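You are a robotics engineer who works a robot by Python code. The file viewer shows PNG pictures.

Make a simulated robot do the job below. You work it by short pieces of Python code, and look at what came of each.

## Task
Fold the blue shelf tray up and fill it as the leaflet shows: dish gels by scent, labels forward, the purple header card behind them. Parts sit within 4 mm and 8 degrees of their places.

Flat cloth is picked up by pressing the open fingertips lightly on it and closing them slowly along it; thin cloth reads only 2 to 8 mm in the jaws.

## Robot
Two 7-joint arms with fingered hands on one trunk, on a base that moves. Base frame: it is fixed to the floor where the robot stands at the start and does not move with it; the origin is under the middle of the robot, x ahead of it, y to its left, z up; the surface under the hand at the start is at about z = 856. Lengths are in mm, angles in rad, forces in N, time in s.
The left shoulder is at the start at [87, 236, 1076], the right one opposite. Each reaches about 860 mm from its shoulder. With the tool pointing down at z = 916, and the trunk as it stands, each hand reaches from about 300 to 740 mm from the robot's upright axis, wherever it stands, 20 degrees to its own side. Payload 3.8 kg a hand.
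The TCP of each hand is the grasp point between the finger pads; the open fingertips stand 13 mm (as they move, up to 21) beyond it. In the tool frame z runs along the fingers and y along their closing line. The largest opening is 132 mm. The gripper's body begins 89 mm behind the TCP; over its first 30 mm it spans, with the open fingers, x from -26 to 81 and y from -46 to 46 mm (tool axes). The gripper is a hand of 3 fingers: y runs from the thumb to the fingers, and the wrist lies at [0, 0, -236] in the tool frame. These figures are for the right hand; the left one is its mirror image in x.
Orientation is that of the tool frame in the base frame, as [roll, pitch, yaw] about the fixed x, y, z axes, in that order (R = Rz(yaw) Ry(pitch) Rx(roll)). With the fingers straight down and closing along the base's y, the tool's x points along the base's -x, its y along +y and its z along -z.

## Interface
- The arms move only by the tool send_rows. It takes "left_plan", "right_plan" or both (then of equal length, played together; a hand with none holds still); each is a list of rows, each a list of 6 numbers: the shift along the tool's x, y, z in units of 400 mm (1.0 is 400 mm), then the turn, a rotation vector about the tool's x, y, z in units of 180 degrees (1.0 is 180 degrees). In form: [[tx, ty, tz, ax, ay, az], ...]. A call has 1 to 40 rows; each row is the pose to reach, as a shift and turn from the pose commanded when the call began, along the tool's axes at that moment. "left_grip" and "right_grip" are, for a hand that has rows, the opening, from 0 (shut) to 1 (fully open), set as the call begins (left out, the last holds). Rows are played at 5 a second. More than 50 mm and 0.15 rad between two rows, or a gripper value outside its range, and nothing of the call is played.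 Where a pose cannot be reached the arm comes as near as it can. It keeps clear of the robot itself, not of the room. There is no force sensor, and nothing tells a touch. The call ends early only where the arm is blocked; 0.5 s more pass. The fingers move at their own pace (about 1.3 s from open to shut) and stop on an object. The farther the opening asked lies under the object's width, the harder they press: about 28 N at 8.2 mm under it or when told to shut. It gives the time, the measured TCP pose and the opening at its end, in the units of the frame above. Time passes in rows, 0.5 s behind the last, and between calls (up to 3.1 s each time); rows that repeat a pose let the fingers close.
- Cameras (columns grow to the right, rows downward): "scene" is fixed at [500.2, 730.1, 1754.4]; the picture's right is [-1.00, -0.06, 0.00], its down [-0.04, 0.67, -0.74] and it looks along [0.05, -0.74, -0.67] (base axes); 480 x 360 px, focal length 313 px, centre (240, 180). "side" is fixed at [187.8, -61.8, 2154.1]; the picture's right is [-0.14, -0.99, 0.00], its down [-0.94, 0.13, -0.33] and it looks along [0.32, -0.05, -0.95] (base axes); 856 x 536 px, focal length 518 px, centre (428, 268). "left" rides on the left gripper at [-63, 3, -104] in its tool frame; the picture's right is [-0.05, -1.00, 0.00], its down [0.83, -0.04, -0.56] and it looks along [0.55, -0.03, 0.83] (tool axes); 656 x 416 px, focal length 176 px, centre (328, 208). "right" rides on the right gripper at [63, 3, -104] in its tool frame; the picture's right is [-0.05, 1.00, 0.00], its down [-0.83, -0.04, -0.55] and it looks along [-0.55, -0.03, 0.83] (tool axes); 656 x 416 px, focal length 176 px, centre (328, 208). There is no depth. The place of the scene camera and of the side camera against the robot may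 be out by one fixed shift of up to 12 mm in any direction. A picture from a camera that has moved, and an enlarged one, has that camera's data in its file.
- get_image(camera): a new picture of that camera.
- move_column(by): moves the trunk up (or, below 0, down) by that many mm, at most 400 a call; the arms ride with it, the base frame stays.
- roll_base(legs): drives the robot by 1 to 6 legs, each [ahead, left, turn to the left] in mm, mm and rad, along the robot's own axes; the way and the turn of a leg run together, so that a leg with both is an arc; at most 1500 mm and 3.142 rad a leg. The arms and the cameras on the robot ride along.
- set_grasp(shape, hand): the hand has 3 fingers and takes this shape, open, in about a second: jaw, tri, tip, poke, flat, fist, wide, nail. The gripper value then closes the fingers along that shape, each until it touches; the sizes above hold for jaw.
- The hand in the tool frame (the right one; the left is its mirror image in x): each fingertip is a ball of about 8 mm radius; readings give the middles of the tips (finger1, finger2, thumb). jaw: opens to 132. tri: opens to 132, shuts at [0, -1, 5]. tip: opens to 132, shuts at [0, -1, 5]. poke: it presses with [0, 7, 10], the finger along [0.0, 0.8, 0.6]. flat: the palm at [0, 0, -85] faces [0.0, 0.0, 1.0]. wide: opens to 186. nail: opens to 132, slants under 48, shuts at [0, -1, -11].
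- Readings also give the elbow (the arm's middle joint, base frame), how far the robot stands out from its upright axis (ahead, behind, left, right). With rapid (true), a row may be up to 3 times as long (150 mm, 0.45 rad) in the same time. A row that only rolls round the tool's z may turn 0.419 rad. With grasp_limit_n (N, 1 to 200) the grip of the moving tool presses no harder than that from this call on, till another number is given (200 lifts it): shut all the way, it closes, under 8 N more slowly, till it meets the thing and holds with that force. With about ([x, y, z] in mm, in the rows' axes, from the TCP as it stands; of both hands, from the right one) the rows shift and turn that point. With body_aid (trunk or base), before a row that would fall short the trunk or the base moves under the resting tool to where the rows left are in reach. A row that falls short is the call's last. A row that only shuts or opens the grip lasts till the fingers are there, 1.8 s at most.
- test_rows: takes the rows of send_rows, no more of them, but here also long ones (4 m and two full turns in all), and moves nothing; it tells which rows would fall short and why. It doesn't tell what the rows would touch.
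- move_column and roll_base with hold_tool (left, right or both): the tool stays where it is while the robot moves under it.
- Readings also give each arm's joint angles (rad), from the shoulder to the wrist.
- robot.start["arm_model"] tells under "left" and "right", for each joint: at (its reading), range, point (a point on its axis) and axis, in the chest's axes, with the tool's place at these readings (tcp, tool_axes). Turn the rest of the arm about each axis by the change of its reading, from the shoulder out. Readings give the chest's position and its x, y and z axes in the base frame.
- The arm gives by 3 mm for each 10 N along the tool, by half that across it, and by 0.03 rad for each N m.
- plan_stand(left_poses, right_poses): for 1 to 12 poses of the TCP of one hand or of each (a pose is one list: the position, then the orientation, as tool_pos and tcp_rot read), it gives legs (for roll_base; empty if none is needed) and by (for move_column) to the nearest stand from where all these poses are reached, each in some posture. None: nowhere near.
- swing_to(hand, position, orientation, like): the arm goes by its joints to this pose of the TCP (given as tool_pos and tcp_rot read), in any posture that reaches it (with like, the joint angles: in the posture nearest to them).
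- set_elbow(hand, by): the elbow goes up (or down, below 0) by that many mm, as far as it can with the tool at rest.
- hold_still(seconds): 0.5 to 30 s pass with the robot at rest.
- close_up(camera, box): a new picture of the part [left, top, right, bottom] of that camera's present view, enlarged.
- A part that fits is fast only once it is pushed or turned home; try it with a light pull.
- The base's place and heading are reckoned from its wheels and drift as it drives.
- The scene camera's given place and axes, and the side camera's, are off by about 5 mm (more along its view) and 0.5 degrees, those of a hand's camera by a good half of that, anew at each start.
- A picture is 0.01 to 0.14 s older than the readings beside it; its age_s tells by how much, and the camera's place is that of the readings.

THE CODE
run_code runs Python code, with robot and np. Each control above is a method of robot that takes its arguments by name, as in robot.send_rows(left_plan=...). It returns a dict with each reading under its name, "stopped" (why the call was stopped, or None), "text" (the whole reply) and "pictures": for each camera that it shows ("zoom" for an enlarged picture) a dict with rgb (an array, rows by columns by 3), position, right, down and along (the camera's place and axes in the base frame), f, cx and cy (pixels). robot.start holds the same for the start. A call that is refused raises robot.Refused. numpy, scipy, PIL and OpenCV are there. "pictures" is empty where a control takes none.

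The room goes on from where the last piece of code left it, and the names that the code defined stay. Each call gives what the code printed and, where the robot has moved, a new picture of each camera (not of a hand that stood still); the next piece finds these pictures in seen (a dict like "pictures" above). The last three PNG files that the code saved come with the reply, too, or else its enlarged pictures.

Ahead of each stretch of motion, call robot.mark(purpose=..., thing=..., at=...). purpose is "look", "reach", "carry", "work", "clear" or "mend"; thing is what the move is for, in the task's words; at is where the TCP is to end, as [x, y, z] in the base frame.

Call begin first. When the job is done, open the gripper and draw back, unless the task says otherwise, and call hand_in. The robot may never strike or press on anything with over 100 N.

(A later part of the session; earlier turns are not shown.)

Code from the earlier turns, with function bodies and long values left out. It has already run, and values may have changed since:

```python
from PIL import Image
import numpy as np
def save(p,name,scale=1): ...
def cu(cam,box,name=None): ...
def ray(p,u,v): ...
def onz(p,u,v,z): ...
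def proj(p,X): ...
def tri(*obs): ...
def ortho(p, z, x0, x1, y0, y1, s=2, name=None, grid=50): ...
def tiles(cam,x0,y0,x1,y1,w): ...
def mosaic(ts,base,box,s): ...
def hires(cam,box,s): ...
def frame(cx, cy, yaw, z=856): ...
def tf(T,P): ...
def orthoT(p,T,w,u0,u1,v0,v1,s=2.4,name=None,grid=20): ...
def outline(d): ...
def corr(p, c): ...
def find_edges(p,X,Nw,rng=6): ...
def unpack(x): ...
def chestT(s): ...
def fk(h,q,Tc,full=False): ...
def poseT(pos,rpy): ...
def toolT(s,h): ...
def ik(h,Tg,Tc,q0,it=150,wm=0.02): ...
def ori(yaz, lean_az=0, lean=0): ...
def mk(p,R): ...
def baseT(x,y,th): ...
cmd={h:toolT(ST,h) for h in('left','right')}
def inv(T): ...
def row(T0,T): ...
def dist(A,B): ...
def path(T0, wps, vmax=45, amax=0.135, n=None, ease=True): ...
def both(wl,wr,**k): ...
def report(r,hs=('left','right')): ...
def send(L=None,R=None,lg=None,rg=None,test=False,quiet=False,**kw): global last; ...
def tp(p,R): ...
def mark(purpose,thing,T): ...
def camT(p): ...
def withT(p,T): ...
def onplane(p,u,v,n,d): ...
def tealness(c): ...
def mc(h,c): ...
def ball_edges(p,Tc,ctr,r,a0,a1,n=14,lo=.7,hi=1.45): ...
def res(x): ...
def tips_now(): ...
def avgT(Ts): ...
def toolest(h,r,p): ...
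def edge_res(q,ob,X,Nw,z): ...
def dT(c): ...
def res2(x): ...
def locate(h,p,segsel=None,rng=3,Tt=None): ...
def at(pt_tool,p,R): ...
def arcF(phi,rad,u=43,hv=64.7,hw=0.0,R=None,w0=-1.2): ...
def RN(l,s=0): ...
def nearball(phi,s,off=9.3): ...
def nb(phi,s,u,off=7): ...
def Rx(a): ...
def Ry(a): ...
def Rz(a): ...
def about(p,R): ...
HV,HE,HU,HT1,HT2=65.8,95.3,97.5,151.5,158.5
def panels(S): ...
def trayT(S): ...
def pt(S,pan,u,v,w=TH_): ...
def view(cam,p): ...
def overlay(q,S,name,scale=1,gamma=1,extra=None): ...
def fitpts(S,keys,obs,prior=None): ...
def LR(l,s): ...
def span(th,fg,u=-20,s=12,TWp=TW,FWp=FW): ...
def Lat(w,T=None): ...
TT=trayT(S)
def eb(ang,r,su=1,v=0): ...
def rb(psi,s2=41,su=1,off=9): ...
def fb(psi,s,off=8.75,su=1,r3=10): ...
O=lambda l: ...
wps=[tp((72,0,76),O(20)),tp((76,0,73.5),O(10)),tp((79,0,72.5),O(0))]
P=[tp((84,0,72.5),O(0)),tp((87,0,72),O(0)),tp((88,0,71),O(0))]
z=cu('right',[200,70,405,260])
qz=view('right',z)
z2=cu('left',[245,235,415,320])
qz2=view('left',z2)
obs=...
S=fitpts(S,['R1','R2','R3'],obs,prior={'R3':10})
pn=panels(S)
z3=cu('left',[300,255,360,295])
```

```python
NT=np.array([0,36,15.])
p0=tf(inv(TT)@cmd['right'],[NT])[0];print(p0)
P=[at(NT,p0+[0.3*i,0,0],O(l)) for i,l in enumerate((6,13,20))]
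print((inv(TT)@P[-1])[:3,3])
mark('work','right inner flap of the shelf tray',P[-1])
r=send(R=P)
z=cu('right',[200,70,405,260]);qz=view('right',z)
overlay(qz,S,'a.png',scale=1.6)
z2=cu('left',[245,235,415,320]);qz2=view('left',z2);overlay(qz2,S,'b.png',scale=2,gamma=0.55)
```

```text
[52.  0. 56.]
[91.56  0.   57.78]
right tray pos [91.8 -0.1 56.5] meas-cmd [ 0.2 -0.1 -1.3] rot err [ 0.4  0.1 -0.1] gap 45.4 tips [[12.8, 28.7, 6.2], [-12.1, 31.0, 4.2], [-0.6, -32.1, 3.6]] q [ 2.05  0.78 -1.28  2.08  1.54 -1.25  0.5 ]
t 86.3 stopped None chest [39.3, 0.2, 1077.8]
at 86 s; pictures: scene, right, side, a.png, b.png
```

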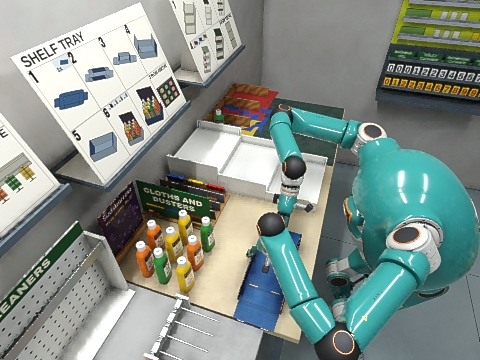

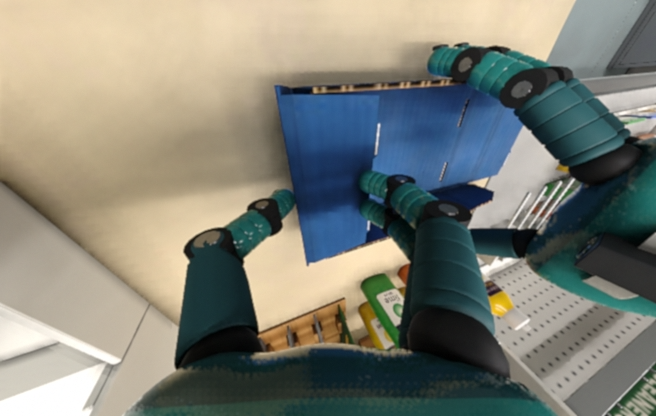

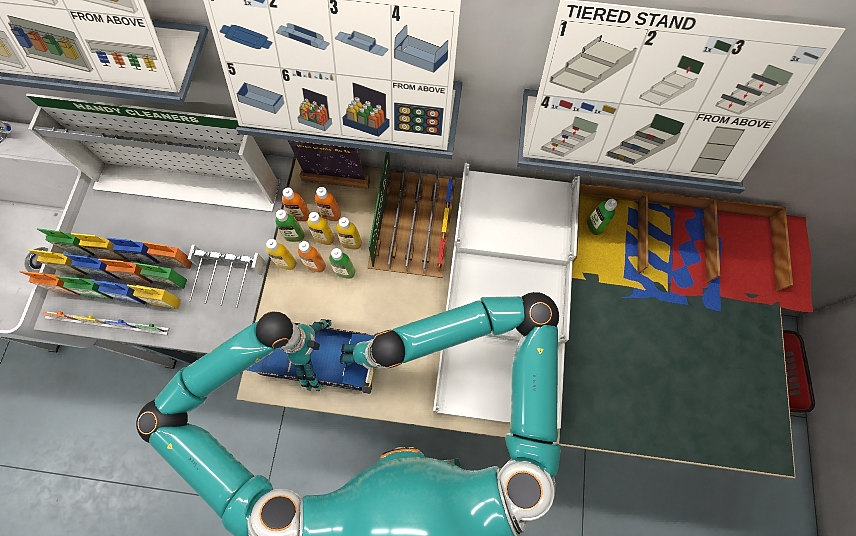

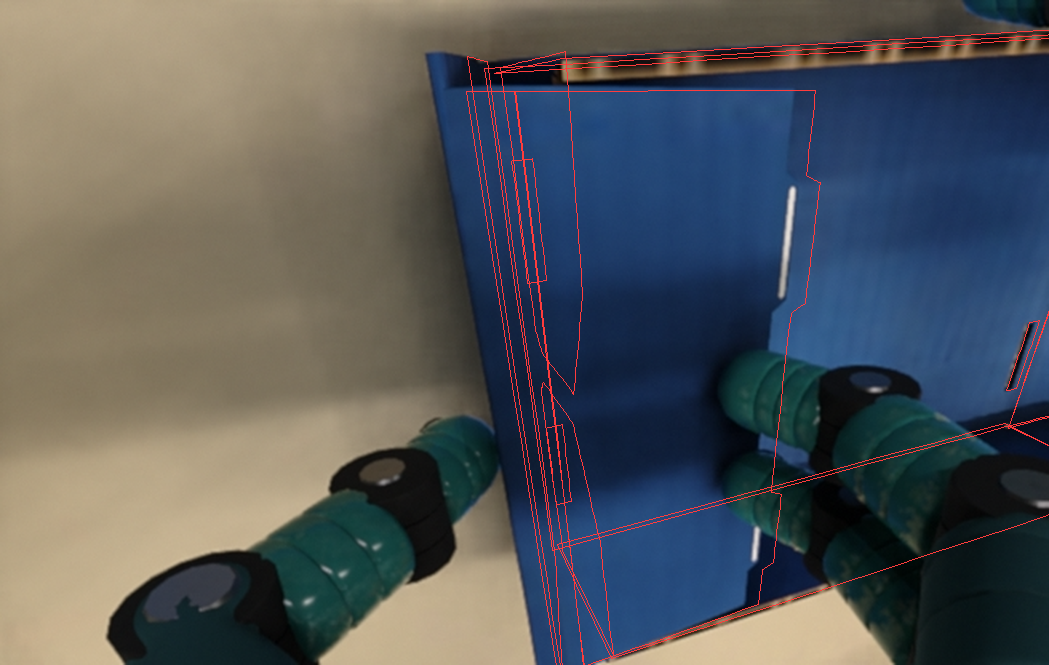

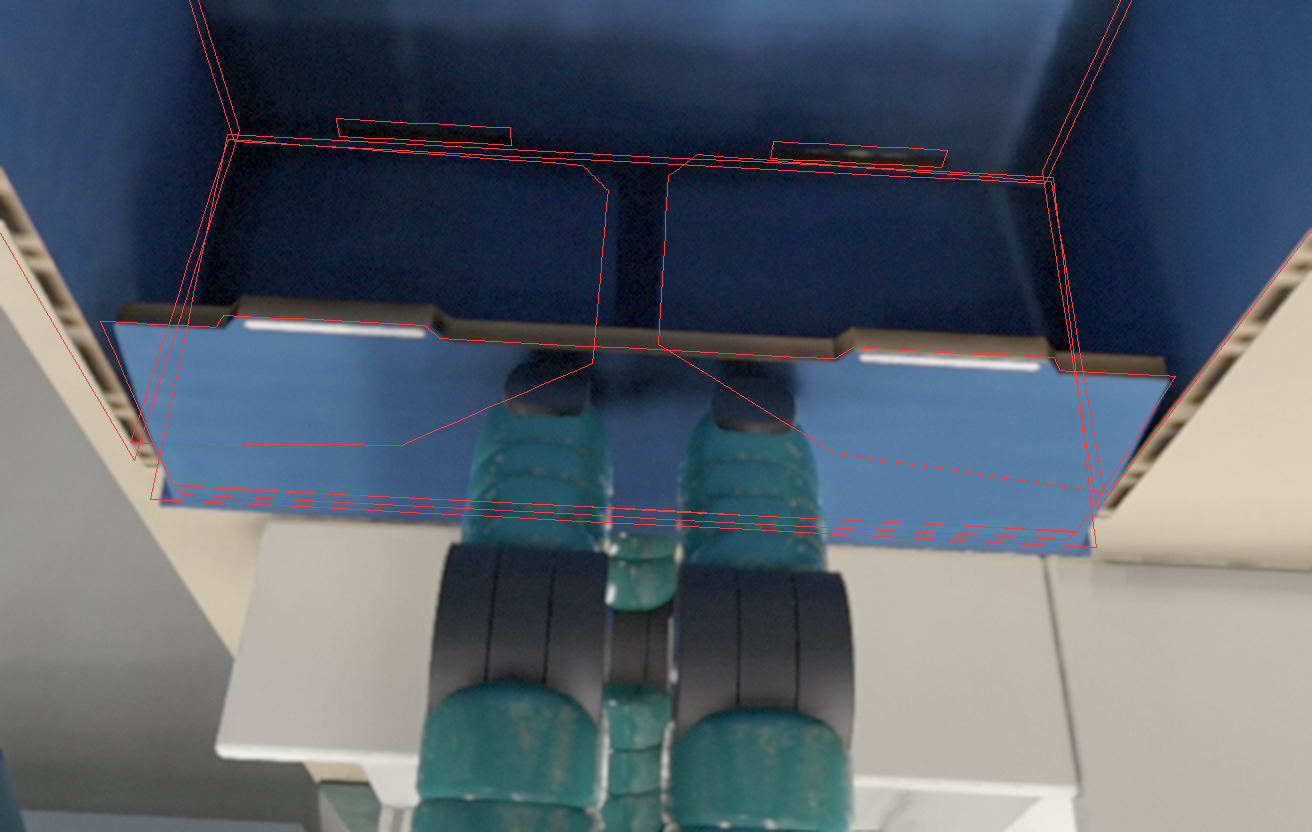

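```python
P=[tp((u,0,w),O(l)) for u,w,l in ((88,58,20),(84,56.5,19),(82.5,52,16),(82,46,12),(82.5,41,9),(83,38,8))]
mark('work','right inner flap of the shelf tray',P[-1])
r=send(R=P,rg=40/186);report(r,['left'])
S.update(R1=88,R2=92,R3=40)
z=cu('right',[200,70,405,260]);qz=view('right',z)
overlay(qz,S,'a.png',scale=1.6)
z2=cu('left',[245,225,415,320]);qz2=view('left',z2);overlay(qz2,S,'b.png',scale=2,gamma=0.55)
```

```text
right tray pos [83.2 -0.3 40.1] meas-cmd [ 0.2 -0.3  2.1] rot err [-0.2  0.1 -0.1] gap 34.3 tips [[11.9, 23.2, 5.1], [-12.1, 23.7, 3.9], [-0.4, -26.2, 3.7]] q [ 2.11  0.62 -1.33  1.88  1.65 -1.4   0.45]
t 87.9 stopped None chest [39.2, 0.3, 1077.8]
left tray pos [-14.7  -0.6  36.2] meas-cmd [-0.5  1.8  2.6] rot err [ 0.2 -0.1  0. ] gap 135.1 tips [[-11.9, 77.4, 3.3], [11.6, 75.8, 4.1], [-0.2, -80.7, 1.3]] q [ 1.47  1.21 -0.73  2.07 -1.42  1.67  0.9 ]
t 87.9 stopped None chest [39.2, 0.3, 1077.8]
at 88 s; pictures: scene, right, side, a.png, b.png
```

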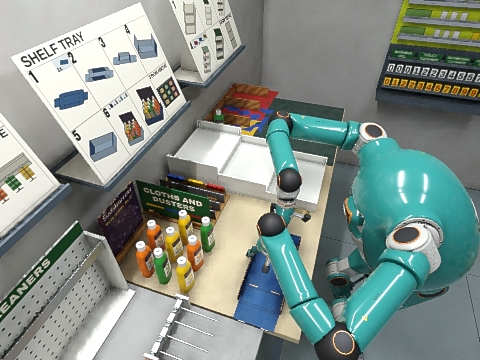

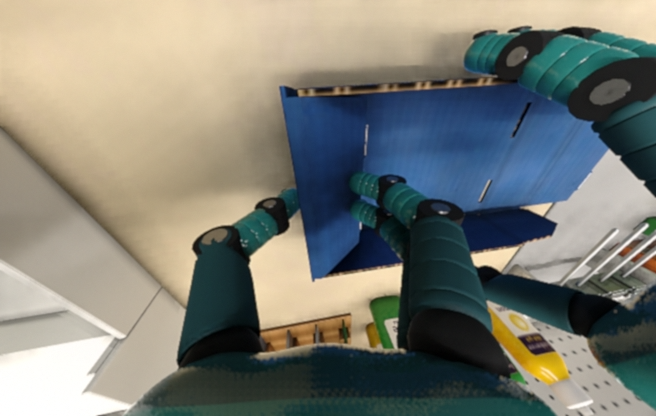

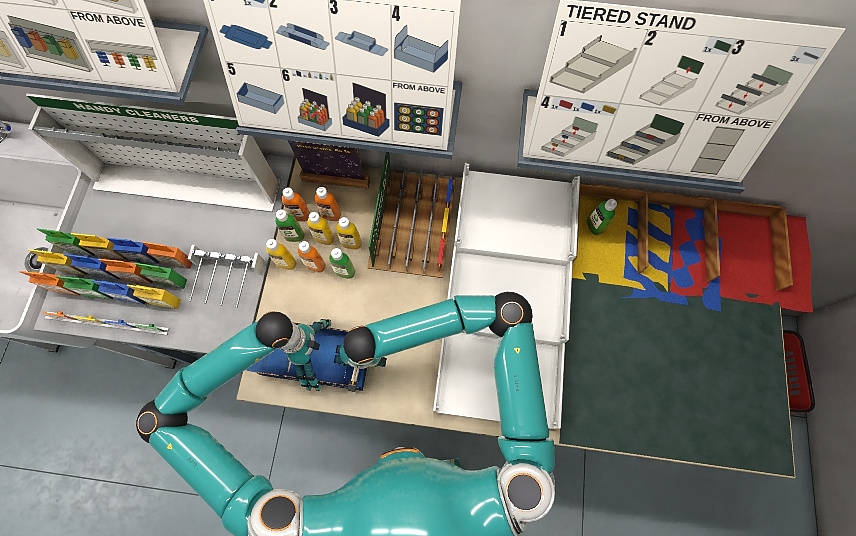

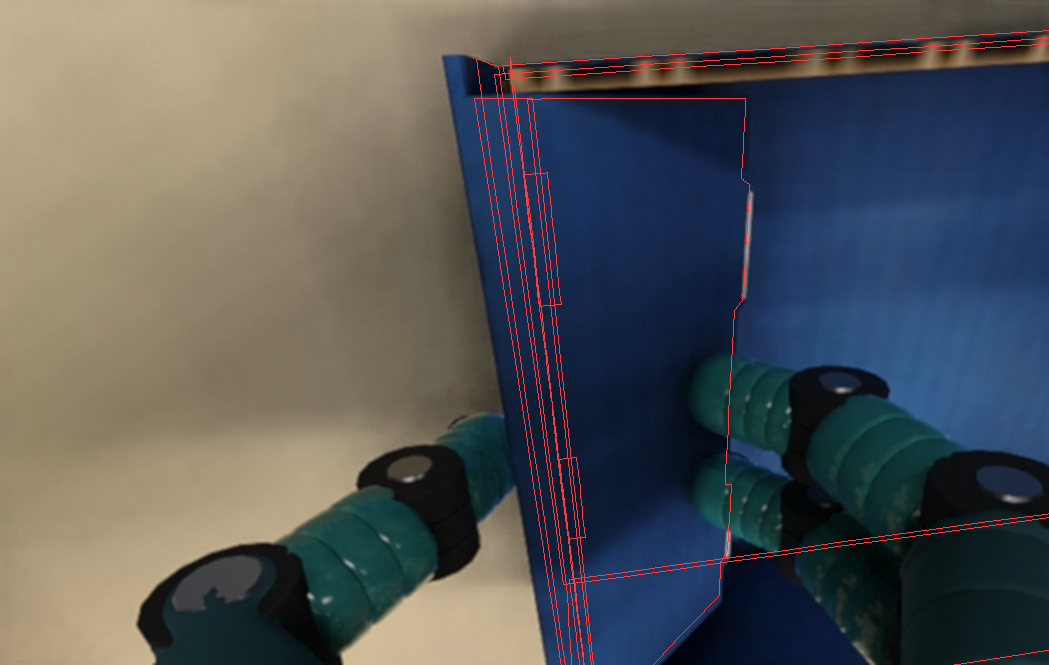

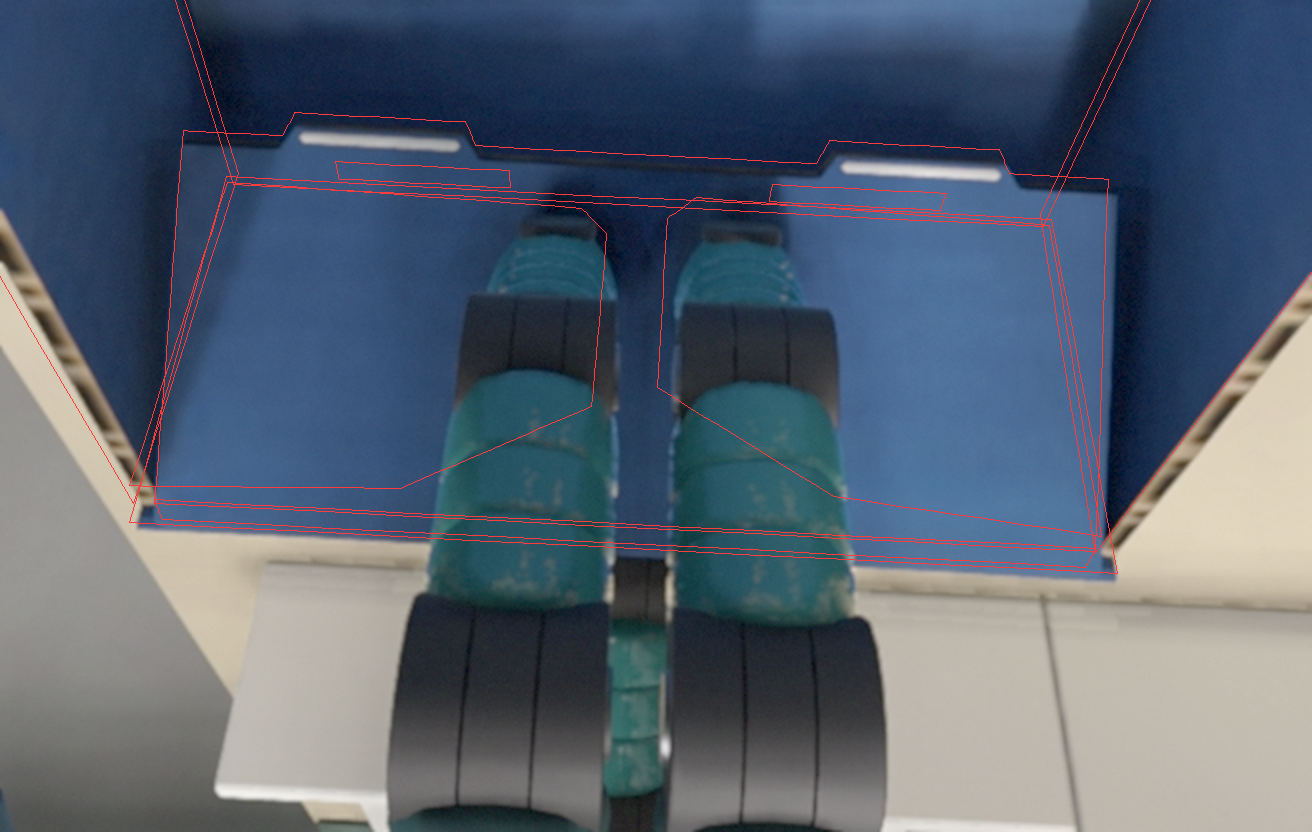

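```python
P=[tp((u,0,w),O(l)) for u,w,l in ((85.5,31,5),(88,26,2),(89,23.5,0))]
mark('work','right inner flap of the shelf tray',tp((94.5,0,22),O(0)))
r=send(R=P,rg=28/186)
S.update(R1=88,R2=92,R3=70)
z2=cu('left',[245,215,415,320]);qz2=view('left',z2);overlay(qz2,S,'b.png',scale=2,gamma=0.55)
```

```text
right tray pos [89.6  0.1 26.5] meas-cmd [0.6 0.1 3. ] rot err [-0.2  0.5 -0. ] gap 29.3 tips [[12.7, 19.9, 4.2], [-12.0, 21.5, 3.6], [0.3, -20.5, 1.8]] q [ 2.13  0.55 -1.39  1.79  1.7  -1.47  0.42]
t 88.9 stopped None chest [39.6, -0.3, 1081.6]
at 89 s; pictures: scene, right, side, b.png
```

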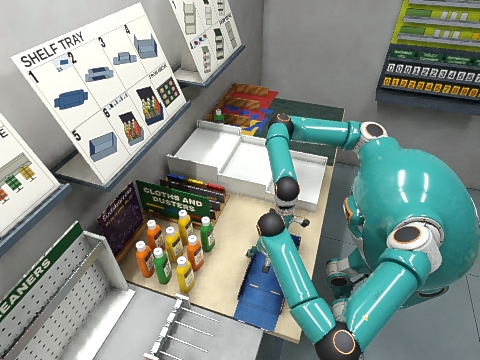

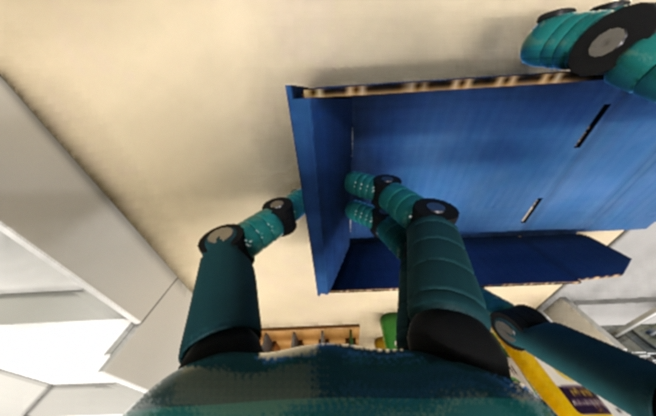

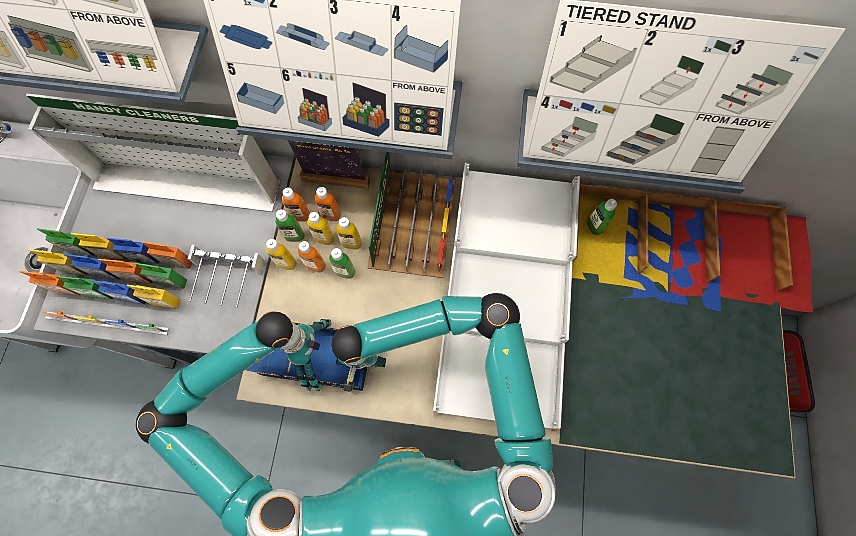

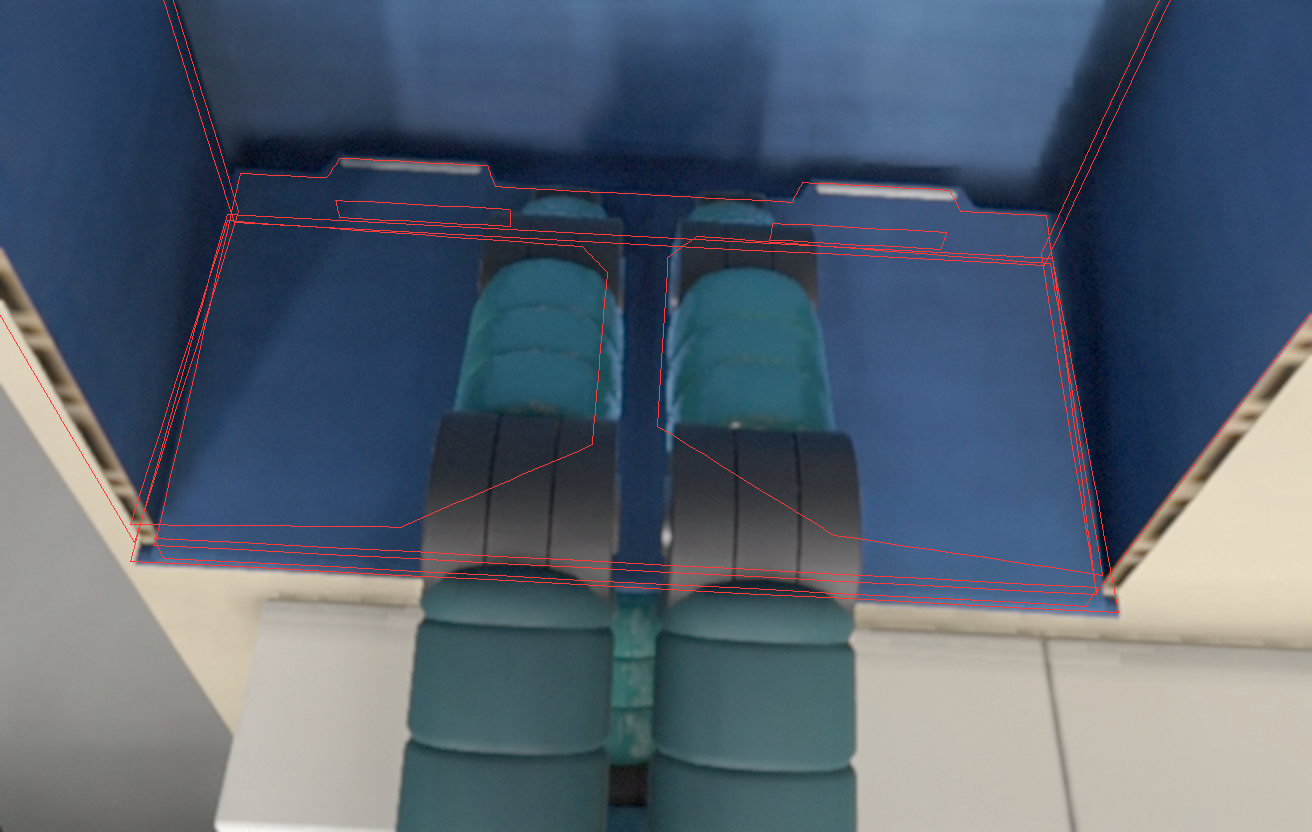

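```python
P=[tp((u,0,w),O(0)) for u,w in ((92.5,23.5),(94.5,23.5),(94.5,23.5),(94.5,23.5))]
r=send(R=P,rg=0);report(r,['left'])
S.update(R1=90,R2=90,R3=90)
z2=cu('left',[245,215,415,320]);qz2=view('left',z2);overlay(qz2,S,'b.png',scale=2,gamma=0.55)
z=cu('right',[240,70,400,310]);qz=view('right',z)
overlay(qz,S,'a.png',scale=2,gamma=0.7)
```

```text
right tray pos [97.4 -0.7 20.9] meas-cmd [ 2.9 -0.7 -2.6] rot err [ 0.1 -0.3 -0.2] gap 18.2 tips [[11.3, 19.2, 4.4], [-11.9, 18.6, 4.5], [0.1, -8.3, 2.0]] q [ 2.12  0.56 -1.4   1.82  1.69 -1.48  0.43]
t 90.3 stopped None chest [39.6, -0.5, 1081.5]
left tray pos [-14.4  -0.5  36. ] meas-cmd [-0.2  1.9  2.4] rot err [ 0.1 -0.1 -0. ] gap 135.1 tips [[-11.9, 77.4, 3.3], [11.6, 75.8, 4.1], [-0.2, -80.7, 1.3]] q [ 1.46  1.2  -0.74  2.07 -1.42  1.66  0.9 ]
t 90.3 stopped None chest [39.6, -0.5, 1081.5]
at 91 s; pictures: scene, right, side, b.png, a.png
```

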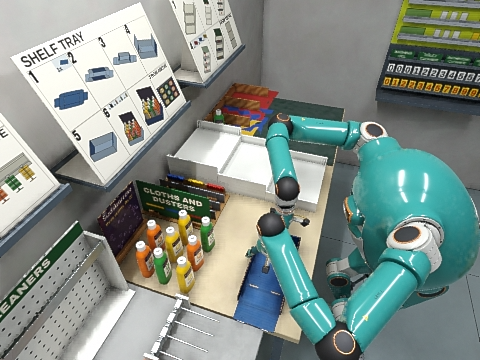

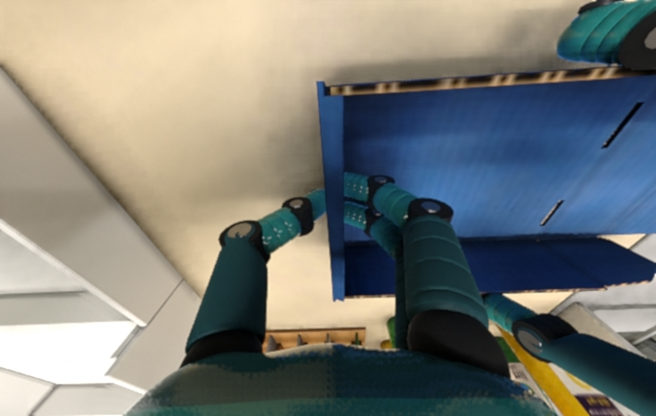

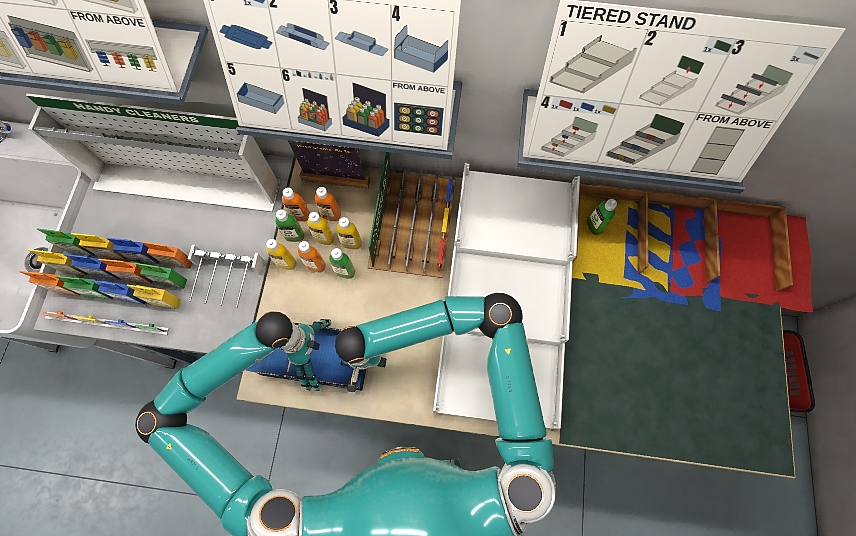

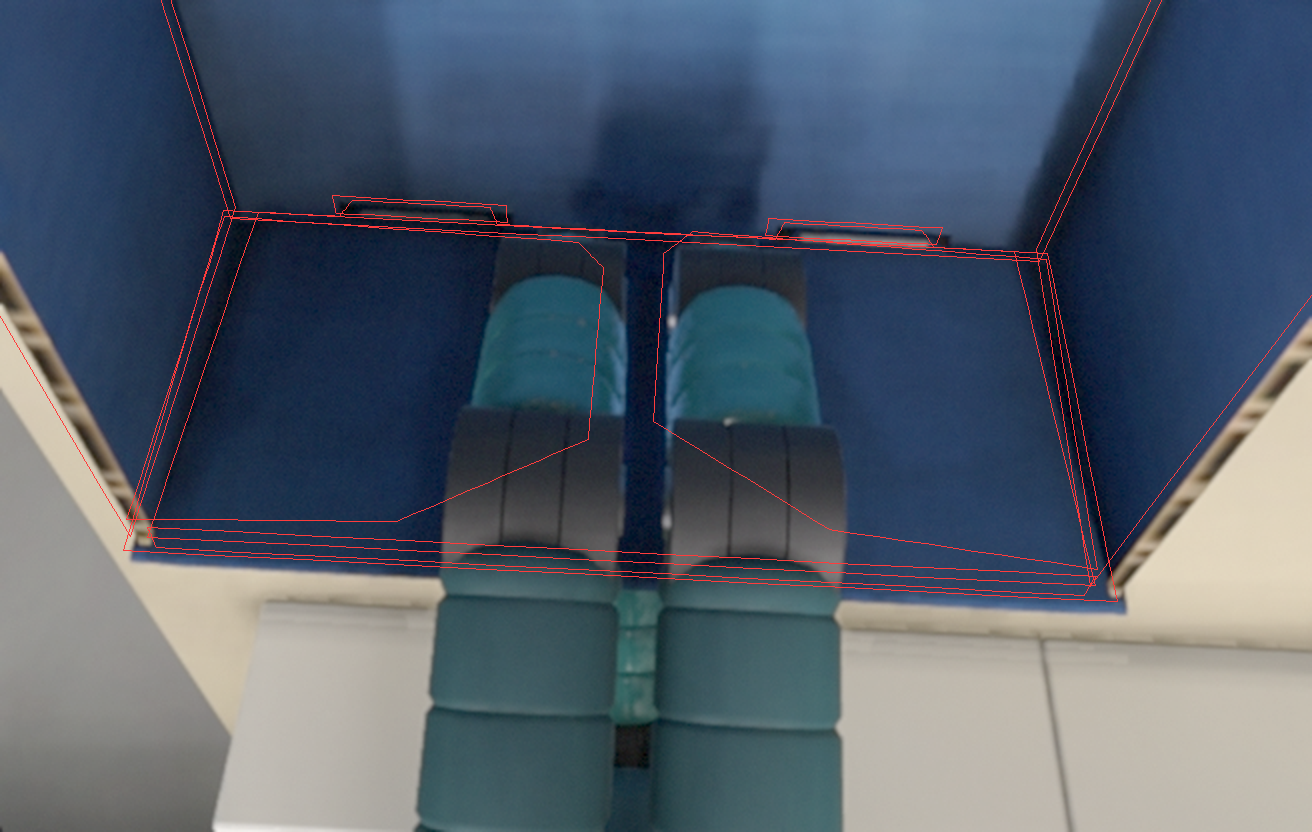

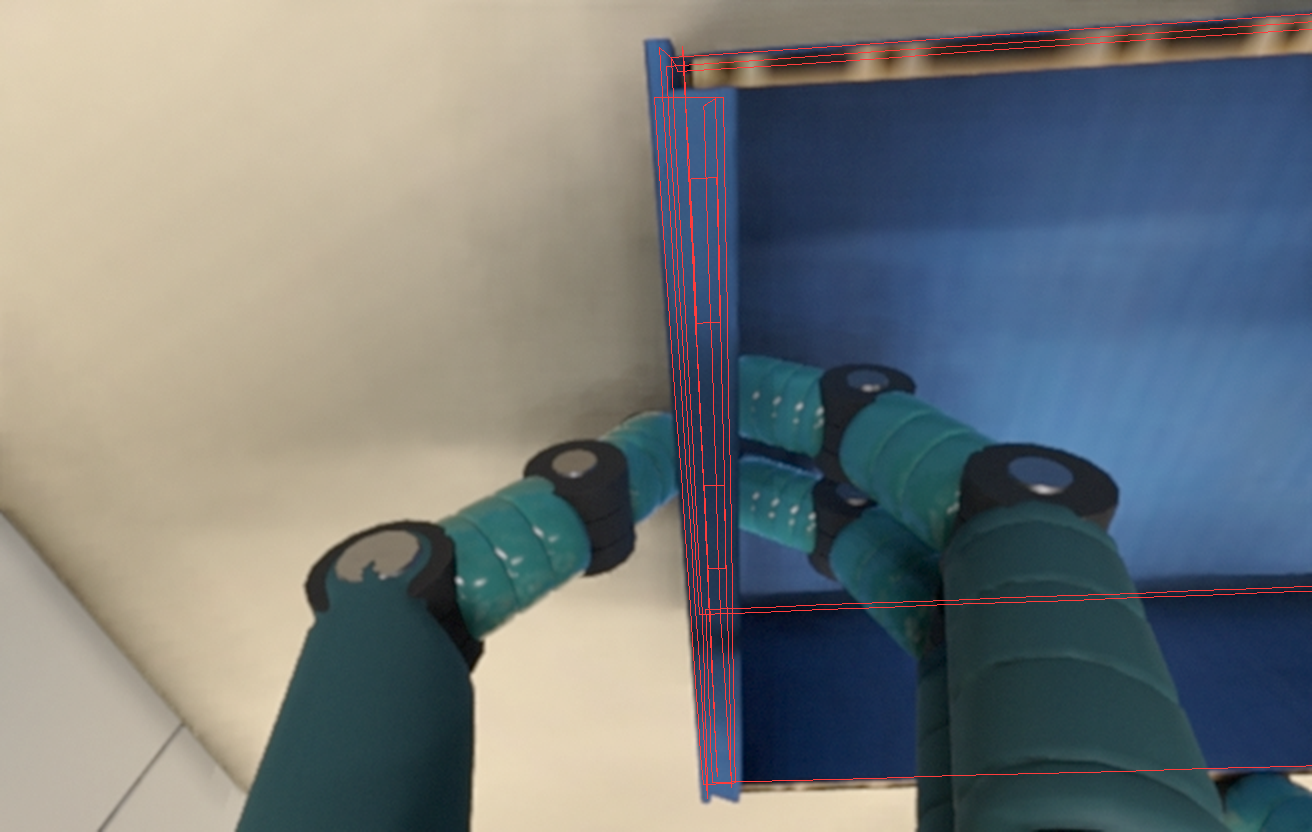

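```python
z3=cu('left',[284,232,316,252]);z4=cu('left',[340,234,372,254])
g=lambda z:(255*(z['rgb']/255.)**0.5).astype(np.uint8)
Image.fromarray(np.hstack([g(z3),g(z4)])).save('a.png')
```

```text
at 91 s; pictures: a.png
```

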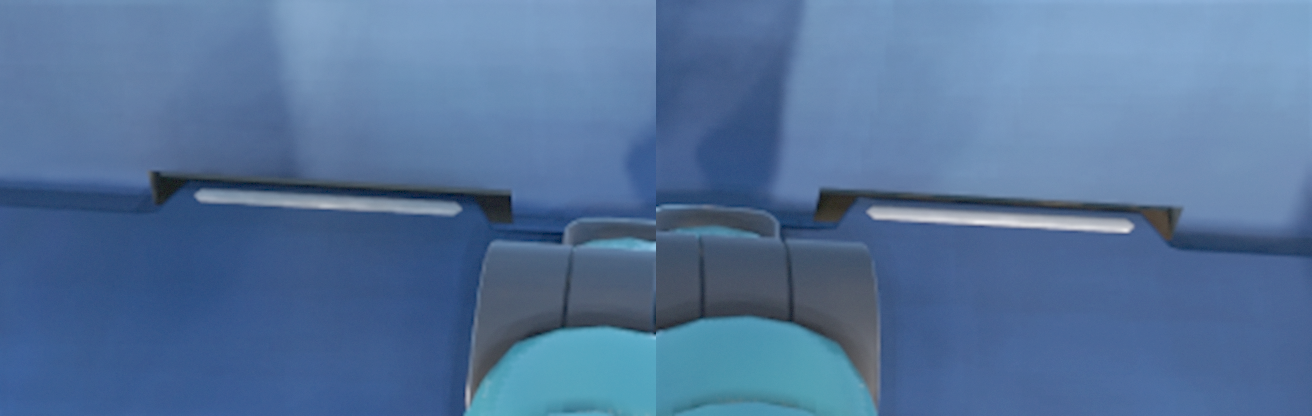

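```python
P=[tp((u,0,w),O(0)) for u,w in ((94,23.5),(93.5,27),(93,50),(92,72))]
mark('clear','right end wall of the shelf tray',P[-1])
r=send(R=P,rg=50/186)
z2=cu('left',[245,215,415,320]);qz2=view('left',z2);overlay(qz2,S,'b.png',scale=2,gamma=0.55)
z3=cu('left',[284,232,316,252]);z4=cu('left',[340,234,372,254])
Image.fromarray(np.hstack([g(z3),g(z4)])).save('a.png')
```

```text
right tray pos [92.  -0.7 72.3] meas-cmd [-0.  -0.7  0.3] rot err [ 0.1  0.1 -0. ] gap 51.1 tips [[11.6, 34.4, 4.7], [-12.4, 33.7, 4.4], [1.0, -34.8, 3.9]] q [ 2.19  0.57 -1.32  1.78  1.78 -1.55  0.41]
t 92.7 stopped None chest [39.7, -0.4, 1081.5]
at 93 s; pictures: scene, right, side, b.png, a.png
```

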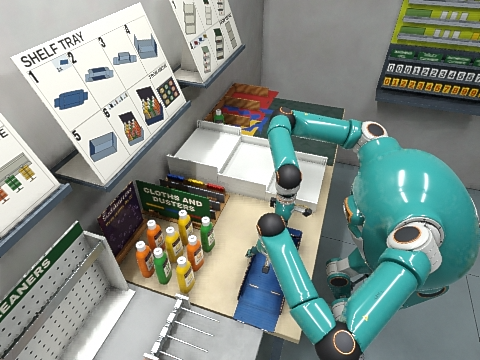

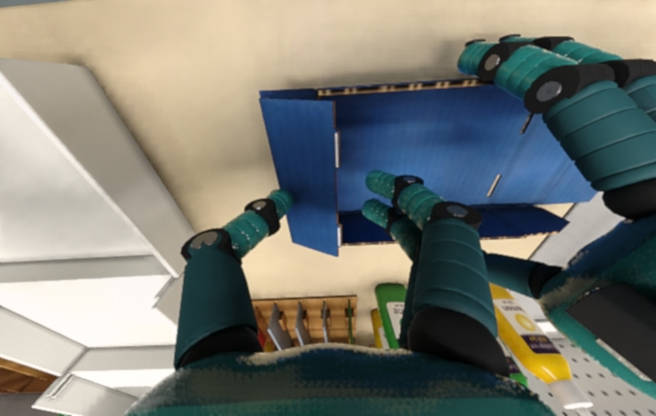

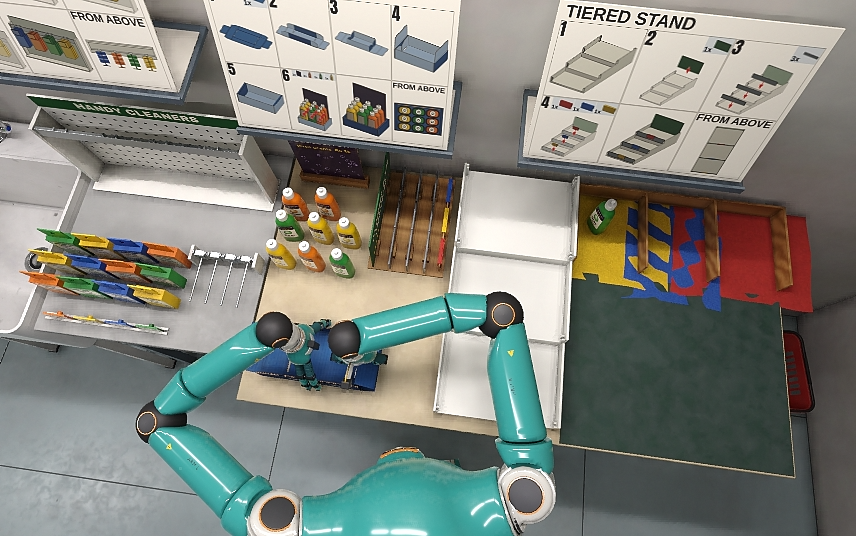

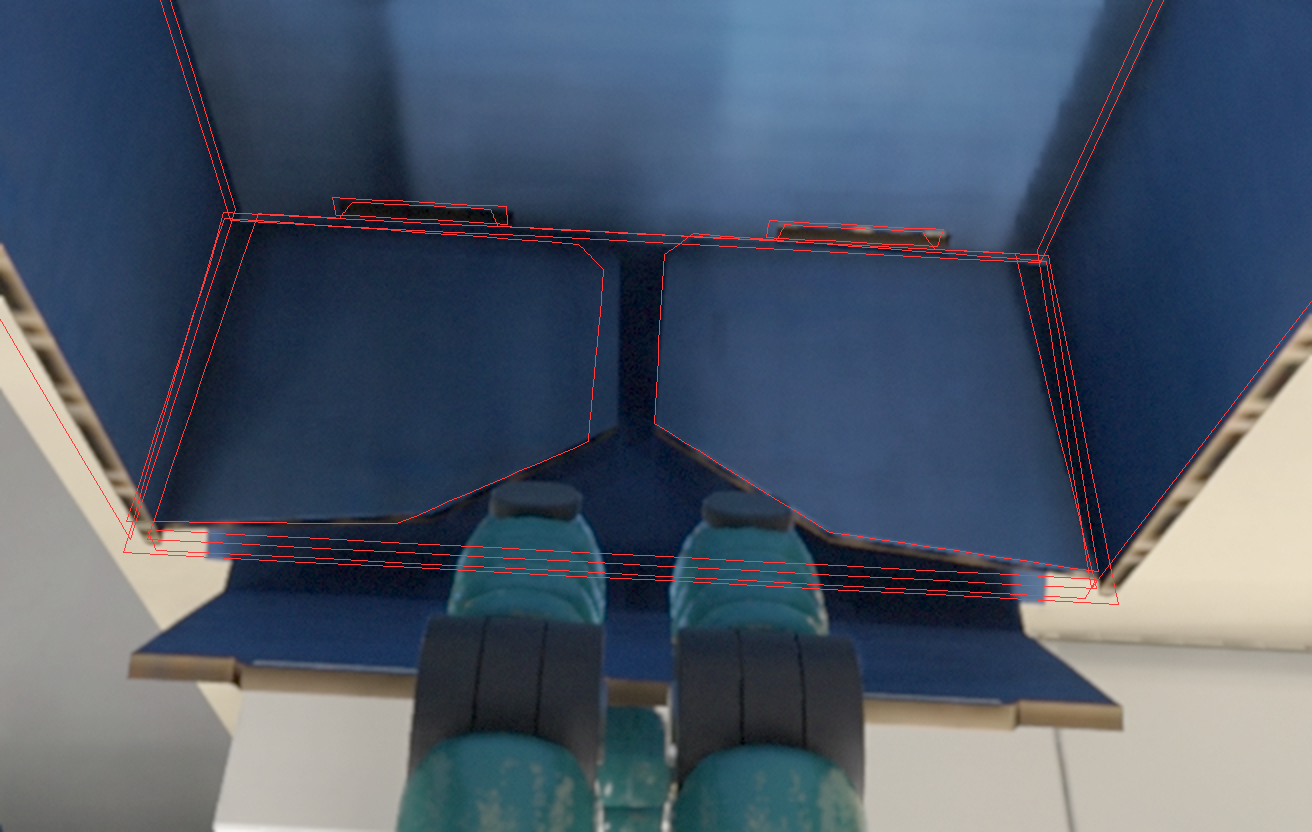

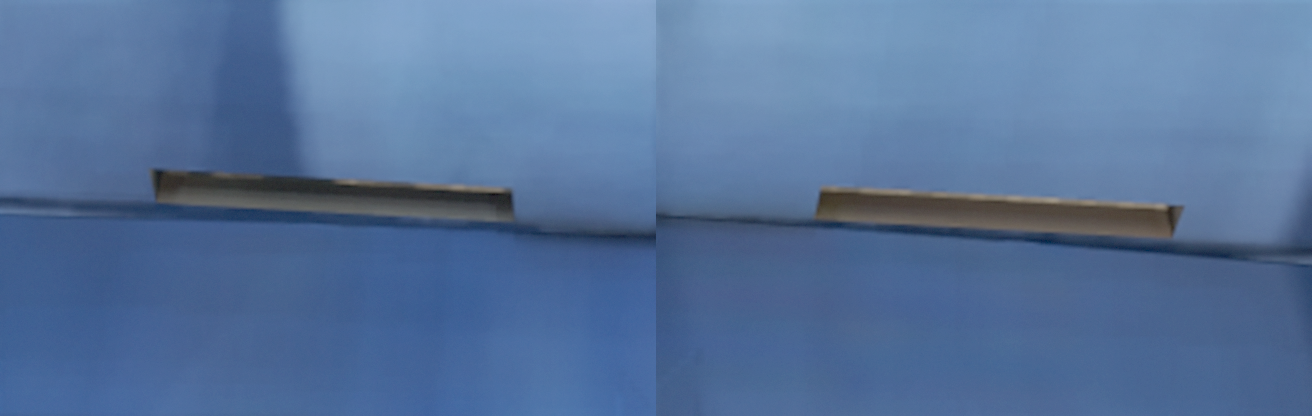

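```python
z=cu('right',[225,70,405,270]);qz=view('right',z);save(z,'a.png',2)
z2=cu('left',[245,245,415,335]);qz2=view('left',z2);Image.fromarray(g(z2)).resize((1312,832),Image.LANCZOS).save('b.png')
```

```text
at 93 s; pictures: a.png, b.png
```

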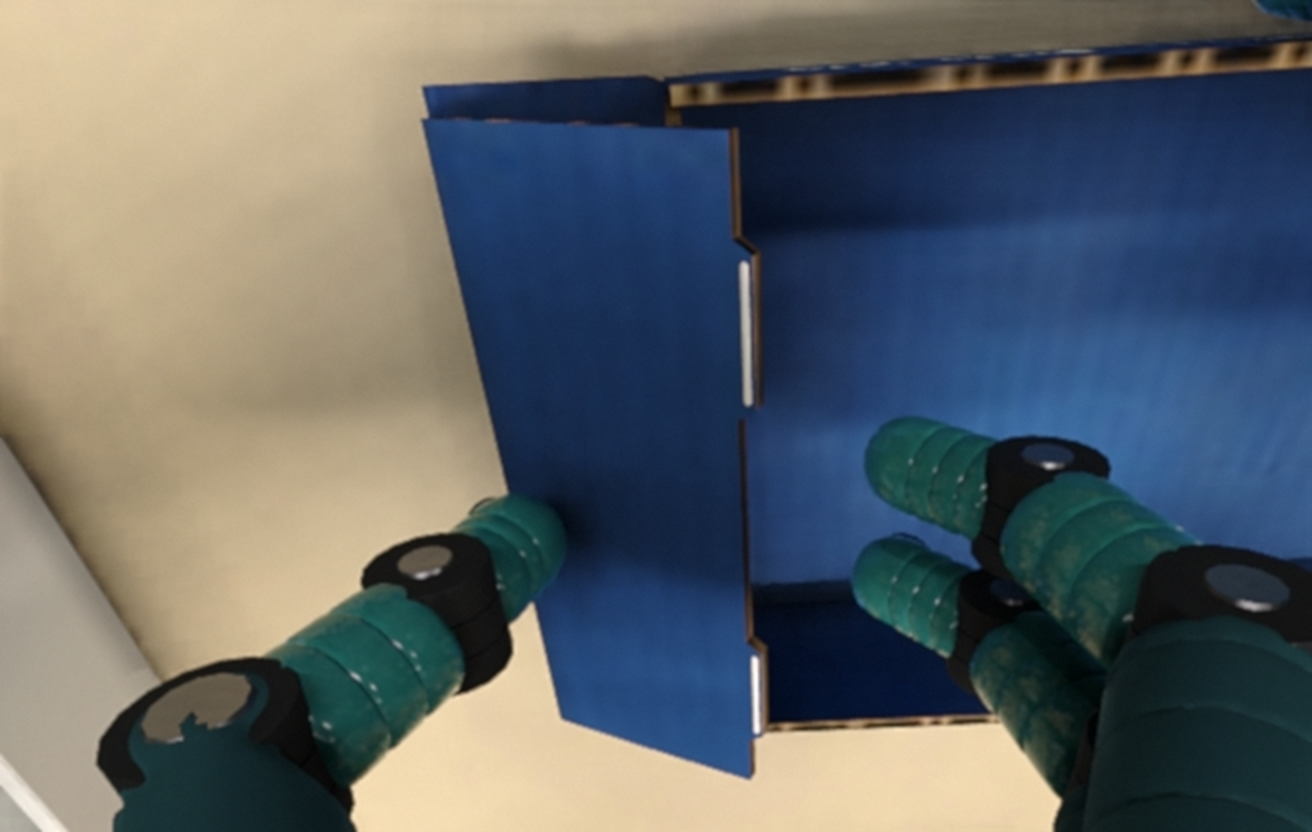

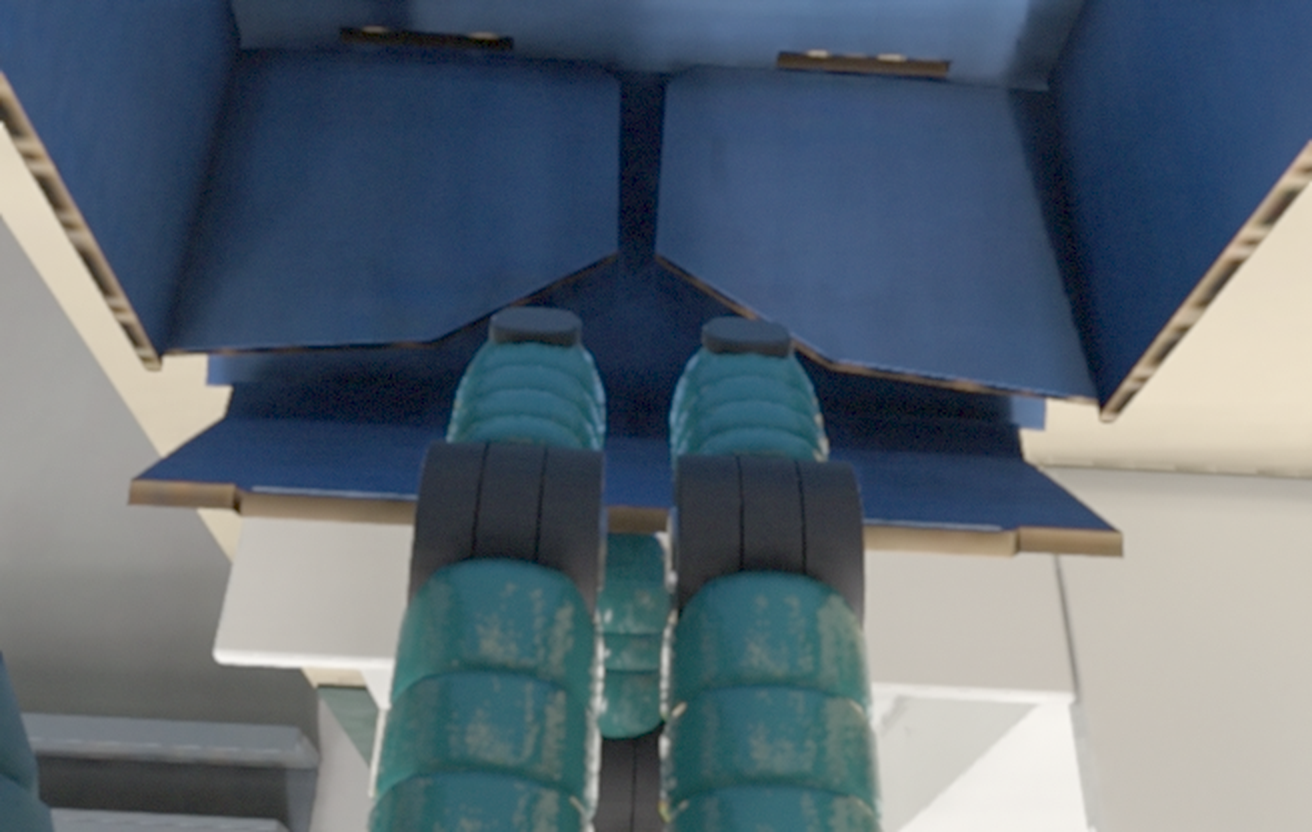

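```python
Ti=inv(TT)
def tri2(a,b):
    o1,d1=ray(qz,a[0]/2,a[1]/2);o2,d2=ray(qz2,b[0]/2,b[1]/2)
    A=np.stack([d1,-d2],1);t=np.linalg.lstsq(A,o2-o1,rcond=None)[0];p1=o1+t[0]*d1;p2=o2+t[1]*d2
    return tf(Ti,[(p1+p2)/2])[0].round(1),round(np.linalg.norm(p1-p2),1)
print('tip near outer',tri2((729,129),(128,504)))
print('tip near inner',tri2((738,129),(132,480)))
print('tip far outer',tri2((750,778),(1123,555)))
print('tab near end outer',tri2((751,254),(240,516)))
print('wall top near',tri2((423,87),(207,385)))
print('C3 near',tri2((423,120),(223,418)))
print('C3 far',tri2((562,718),(1020,455)))
print('N wall top corner out',tri2((668,84),(147,370)),'in',tri2((671,107),(163,366)))
print(tf(Ti,[qz['position'],qz2['position']]))
```

```text
tip near outer (array([ 86.9, -59.5,  72.7]), np.float64(1.5))
tip near inner (array([ 85.7, -59.4,  70.4]), np.float64(1.4))
tip far outer (array([86.9, 60.5, 72.1]), np.float64(1.6))
tab near end outer (array([ 84.5, -45.3,  73.9]), np.float64(1.4))
wall top near (array([133.1, -66.5,  42.1]), np.float64(1.0))
C3 near (array([132.6, -62.5,  47.1]), np.float64(0.8))
C3 far (array([132.6,  63.8,  46.7]), np.float64(0.3))
N wall top corner out (array([ 94.8, -64.5,  54.1]), np.float64(1.7)) in (array([ 94.5, -62.1,  53.6]), np.float64(1.0))
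[[ 89.17 -64.98 178.18]
 [-92.38  -2.27 122.05]]
at 93 s; pictures: none, as the robot has not moved
```

```python
def tcpT(thumb,l,hy=27,su=1):
    R=ori(180 if su>0 else 0,0 if su>0 else 180,l)
    return at(np.array([0,-hy,4.]),(su*thumb[0],0,thumb[1]),R)
def Tw(a,r=44,off=9.5):
    a=np.radians(a);return (97.5+r*np.cos(a)+off*np.sin(a),1.3+r*np.sin(a)-off*np.cos(a))
wps=[tp((97,0,88),O(7)),tp((113,0,87),O(17)),tp((125,0,76),O(27)),tp((125,0,60),O(32)),tcpT((140,32),33),tcpT(Tw(55),33),tcpT(Tw(70),27),tcpT(Tw(87),19)]
for w in wps:
    Tq=inv(TT)@w;print(Tq[:3,3].round(1),tf(Tq,[(0,-27,4),(0,27,4.5)]).round(1).tolist())
P=path(cmd['right'],wps,vmax=16,amax=0.13);print(len(P))
r=send(R=P,test=True)
```

```text
[97.  0. 88.] [[123.3, -0.0, 80.7], [69.7, 0.0, 86.8]]
[113.   0.  87.] [[137.7, -0.0, 75.3], [85.9, 0.0, 90.6]]
[125.   0.  76.] [[147.2, -0.0, 60.2], [98.9, 0.0, 84.2]]
[125.   0.  60.] [[145.8, -0.0, 42.3], [99.7, 0.0, 70.5]]
[119.5   0.   50.1] [[140.0, 0.0, 32.0], [94.4, 0.0, 61.0]]
[110.1   0.   50. ] [[130.5, -0.0, 31.9], [85.0, 0.0, 60.9]]
[99.2  0.  55.2] [[121.5, -0.0, 39.4], [73.1, 0.0, 63.5]]
[85.1  0.  57.3] [[109.3, -0.0, 44.7], [58.1, 0.0, 61.9]]
9
every row is in reach
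right fingertips at the last pose, as now bent (base frame): [[398.0, 108.0, 915.0], [420.0, 100.0, 914.0], [391.0, 42.0, 894.0]]
at 93 s; pictures: scene, side
```

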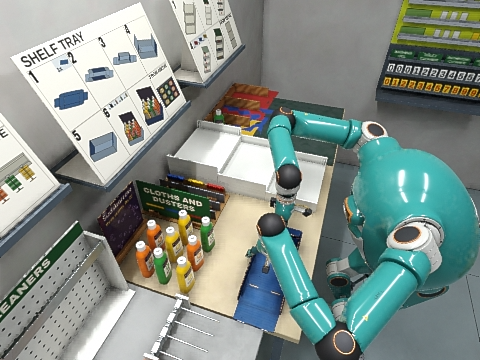

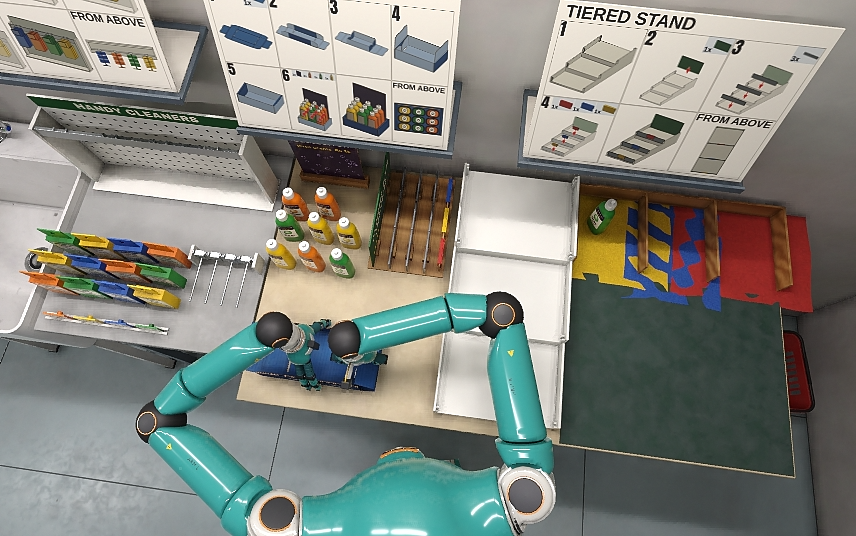

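```python
P=path(cmd['right'],wps,vmax=12,amax=0.13);print(len(P))
mark('mend','right inner flap of the shelf tray',P[-1])
r=send(R=P,rg=38/186)
S.update(R1=87,R2=70,R3=35)
z=cu('right',[200,70,405,260]);qz=view('right',z)
overlay(qz,S,'a.png',scale=1.6)
z2=cu('left',[245,215,415,320]);qz2=view('left',z2);overlay(qz2,S,'b.png',scale=2,gamma=0.55)
```

```text
11
right tray pos [87.5  1.8 57. ] meas-cmd [ 2.4  1.8 -0.3] rot err [-0.1  0.2  0.1] gap 33.3 tips [[11.9, 21.3, 3.7], [-12.0, 22.2, 3.3], [0.3, -24.1, 3.3]] q [ 2.03  0.75 -1.26  2.04  1.54 -1.28  0.49]
t 96.1 stopped None chest [38.9, 0.1, 1082.1]
at 96 s; pictures: scene, right, side, a.png, b.png
```

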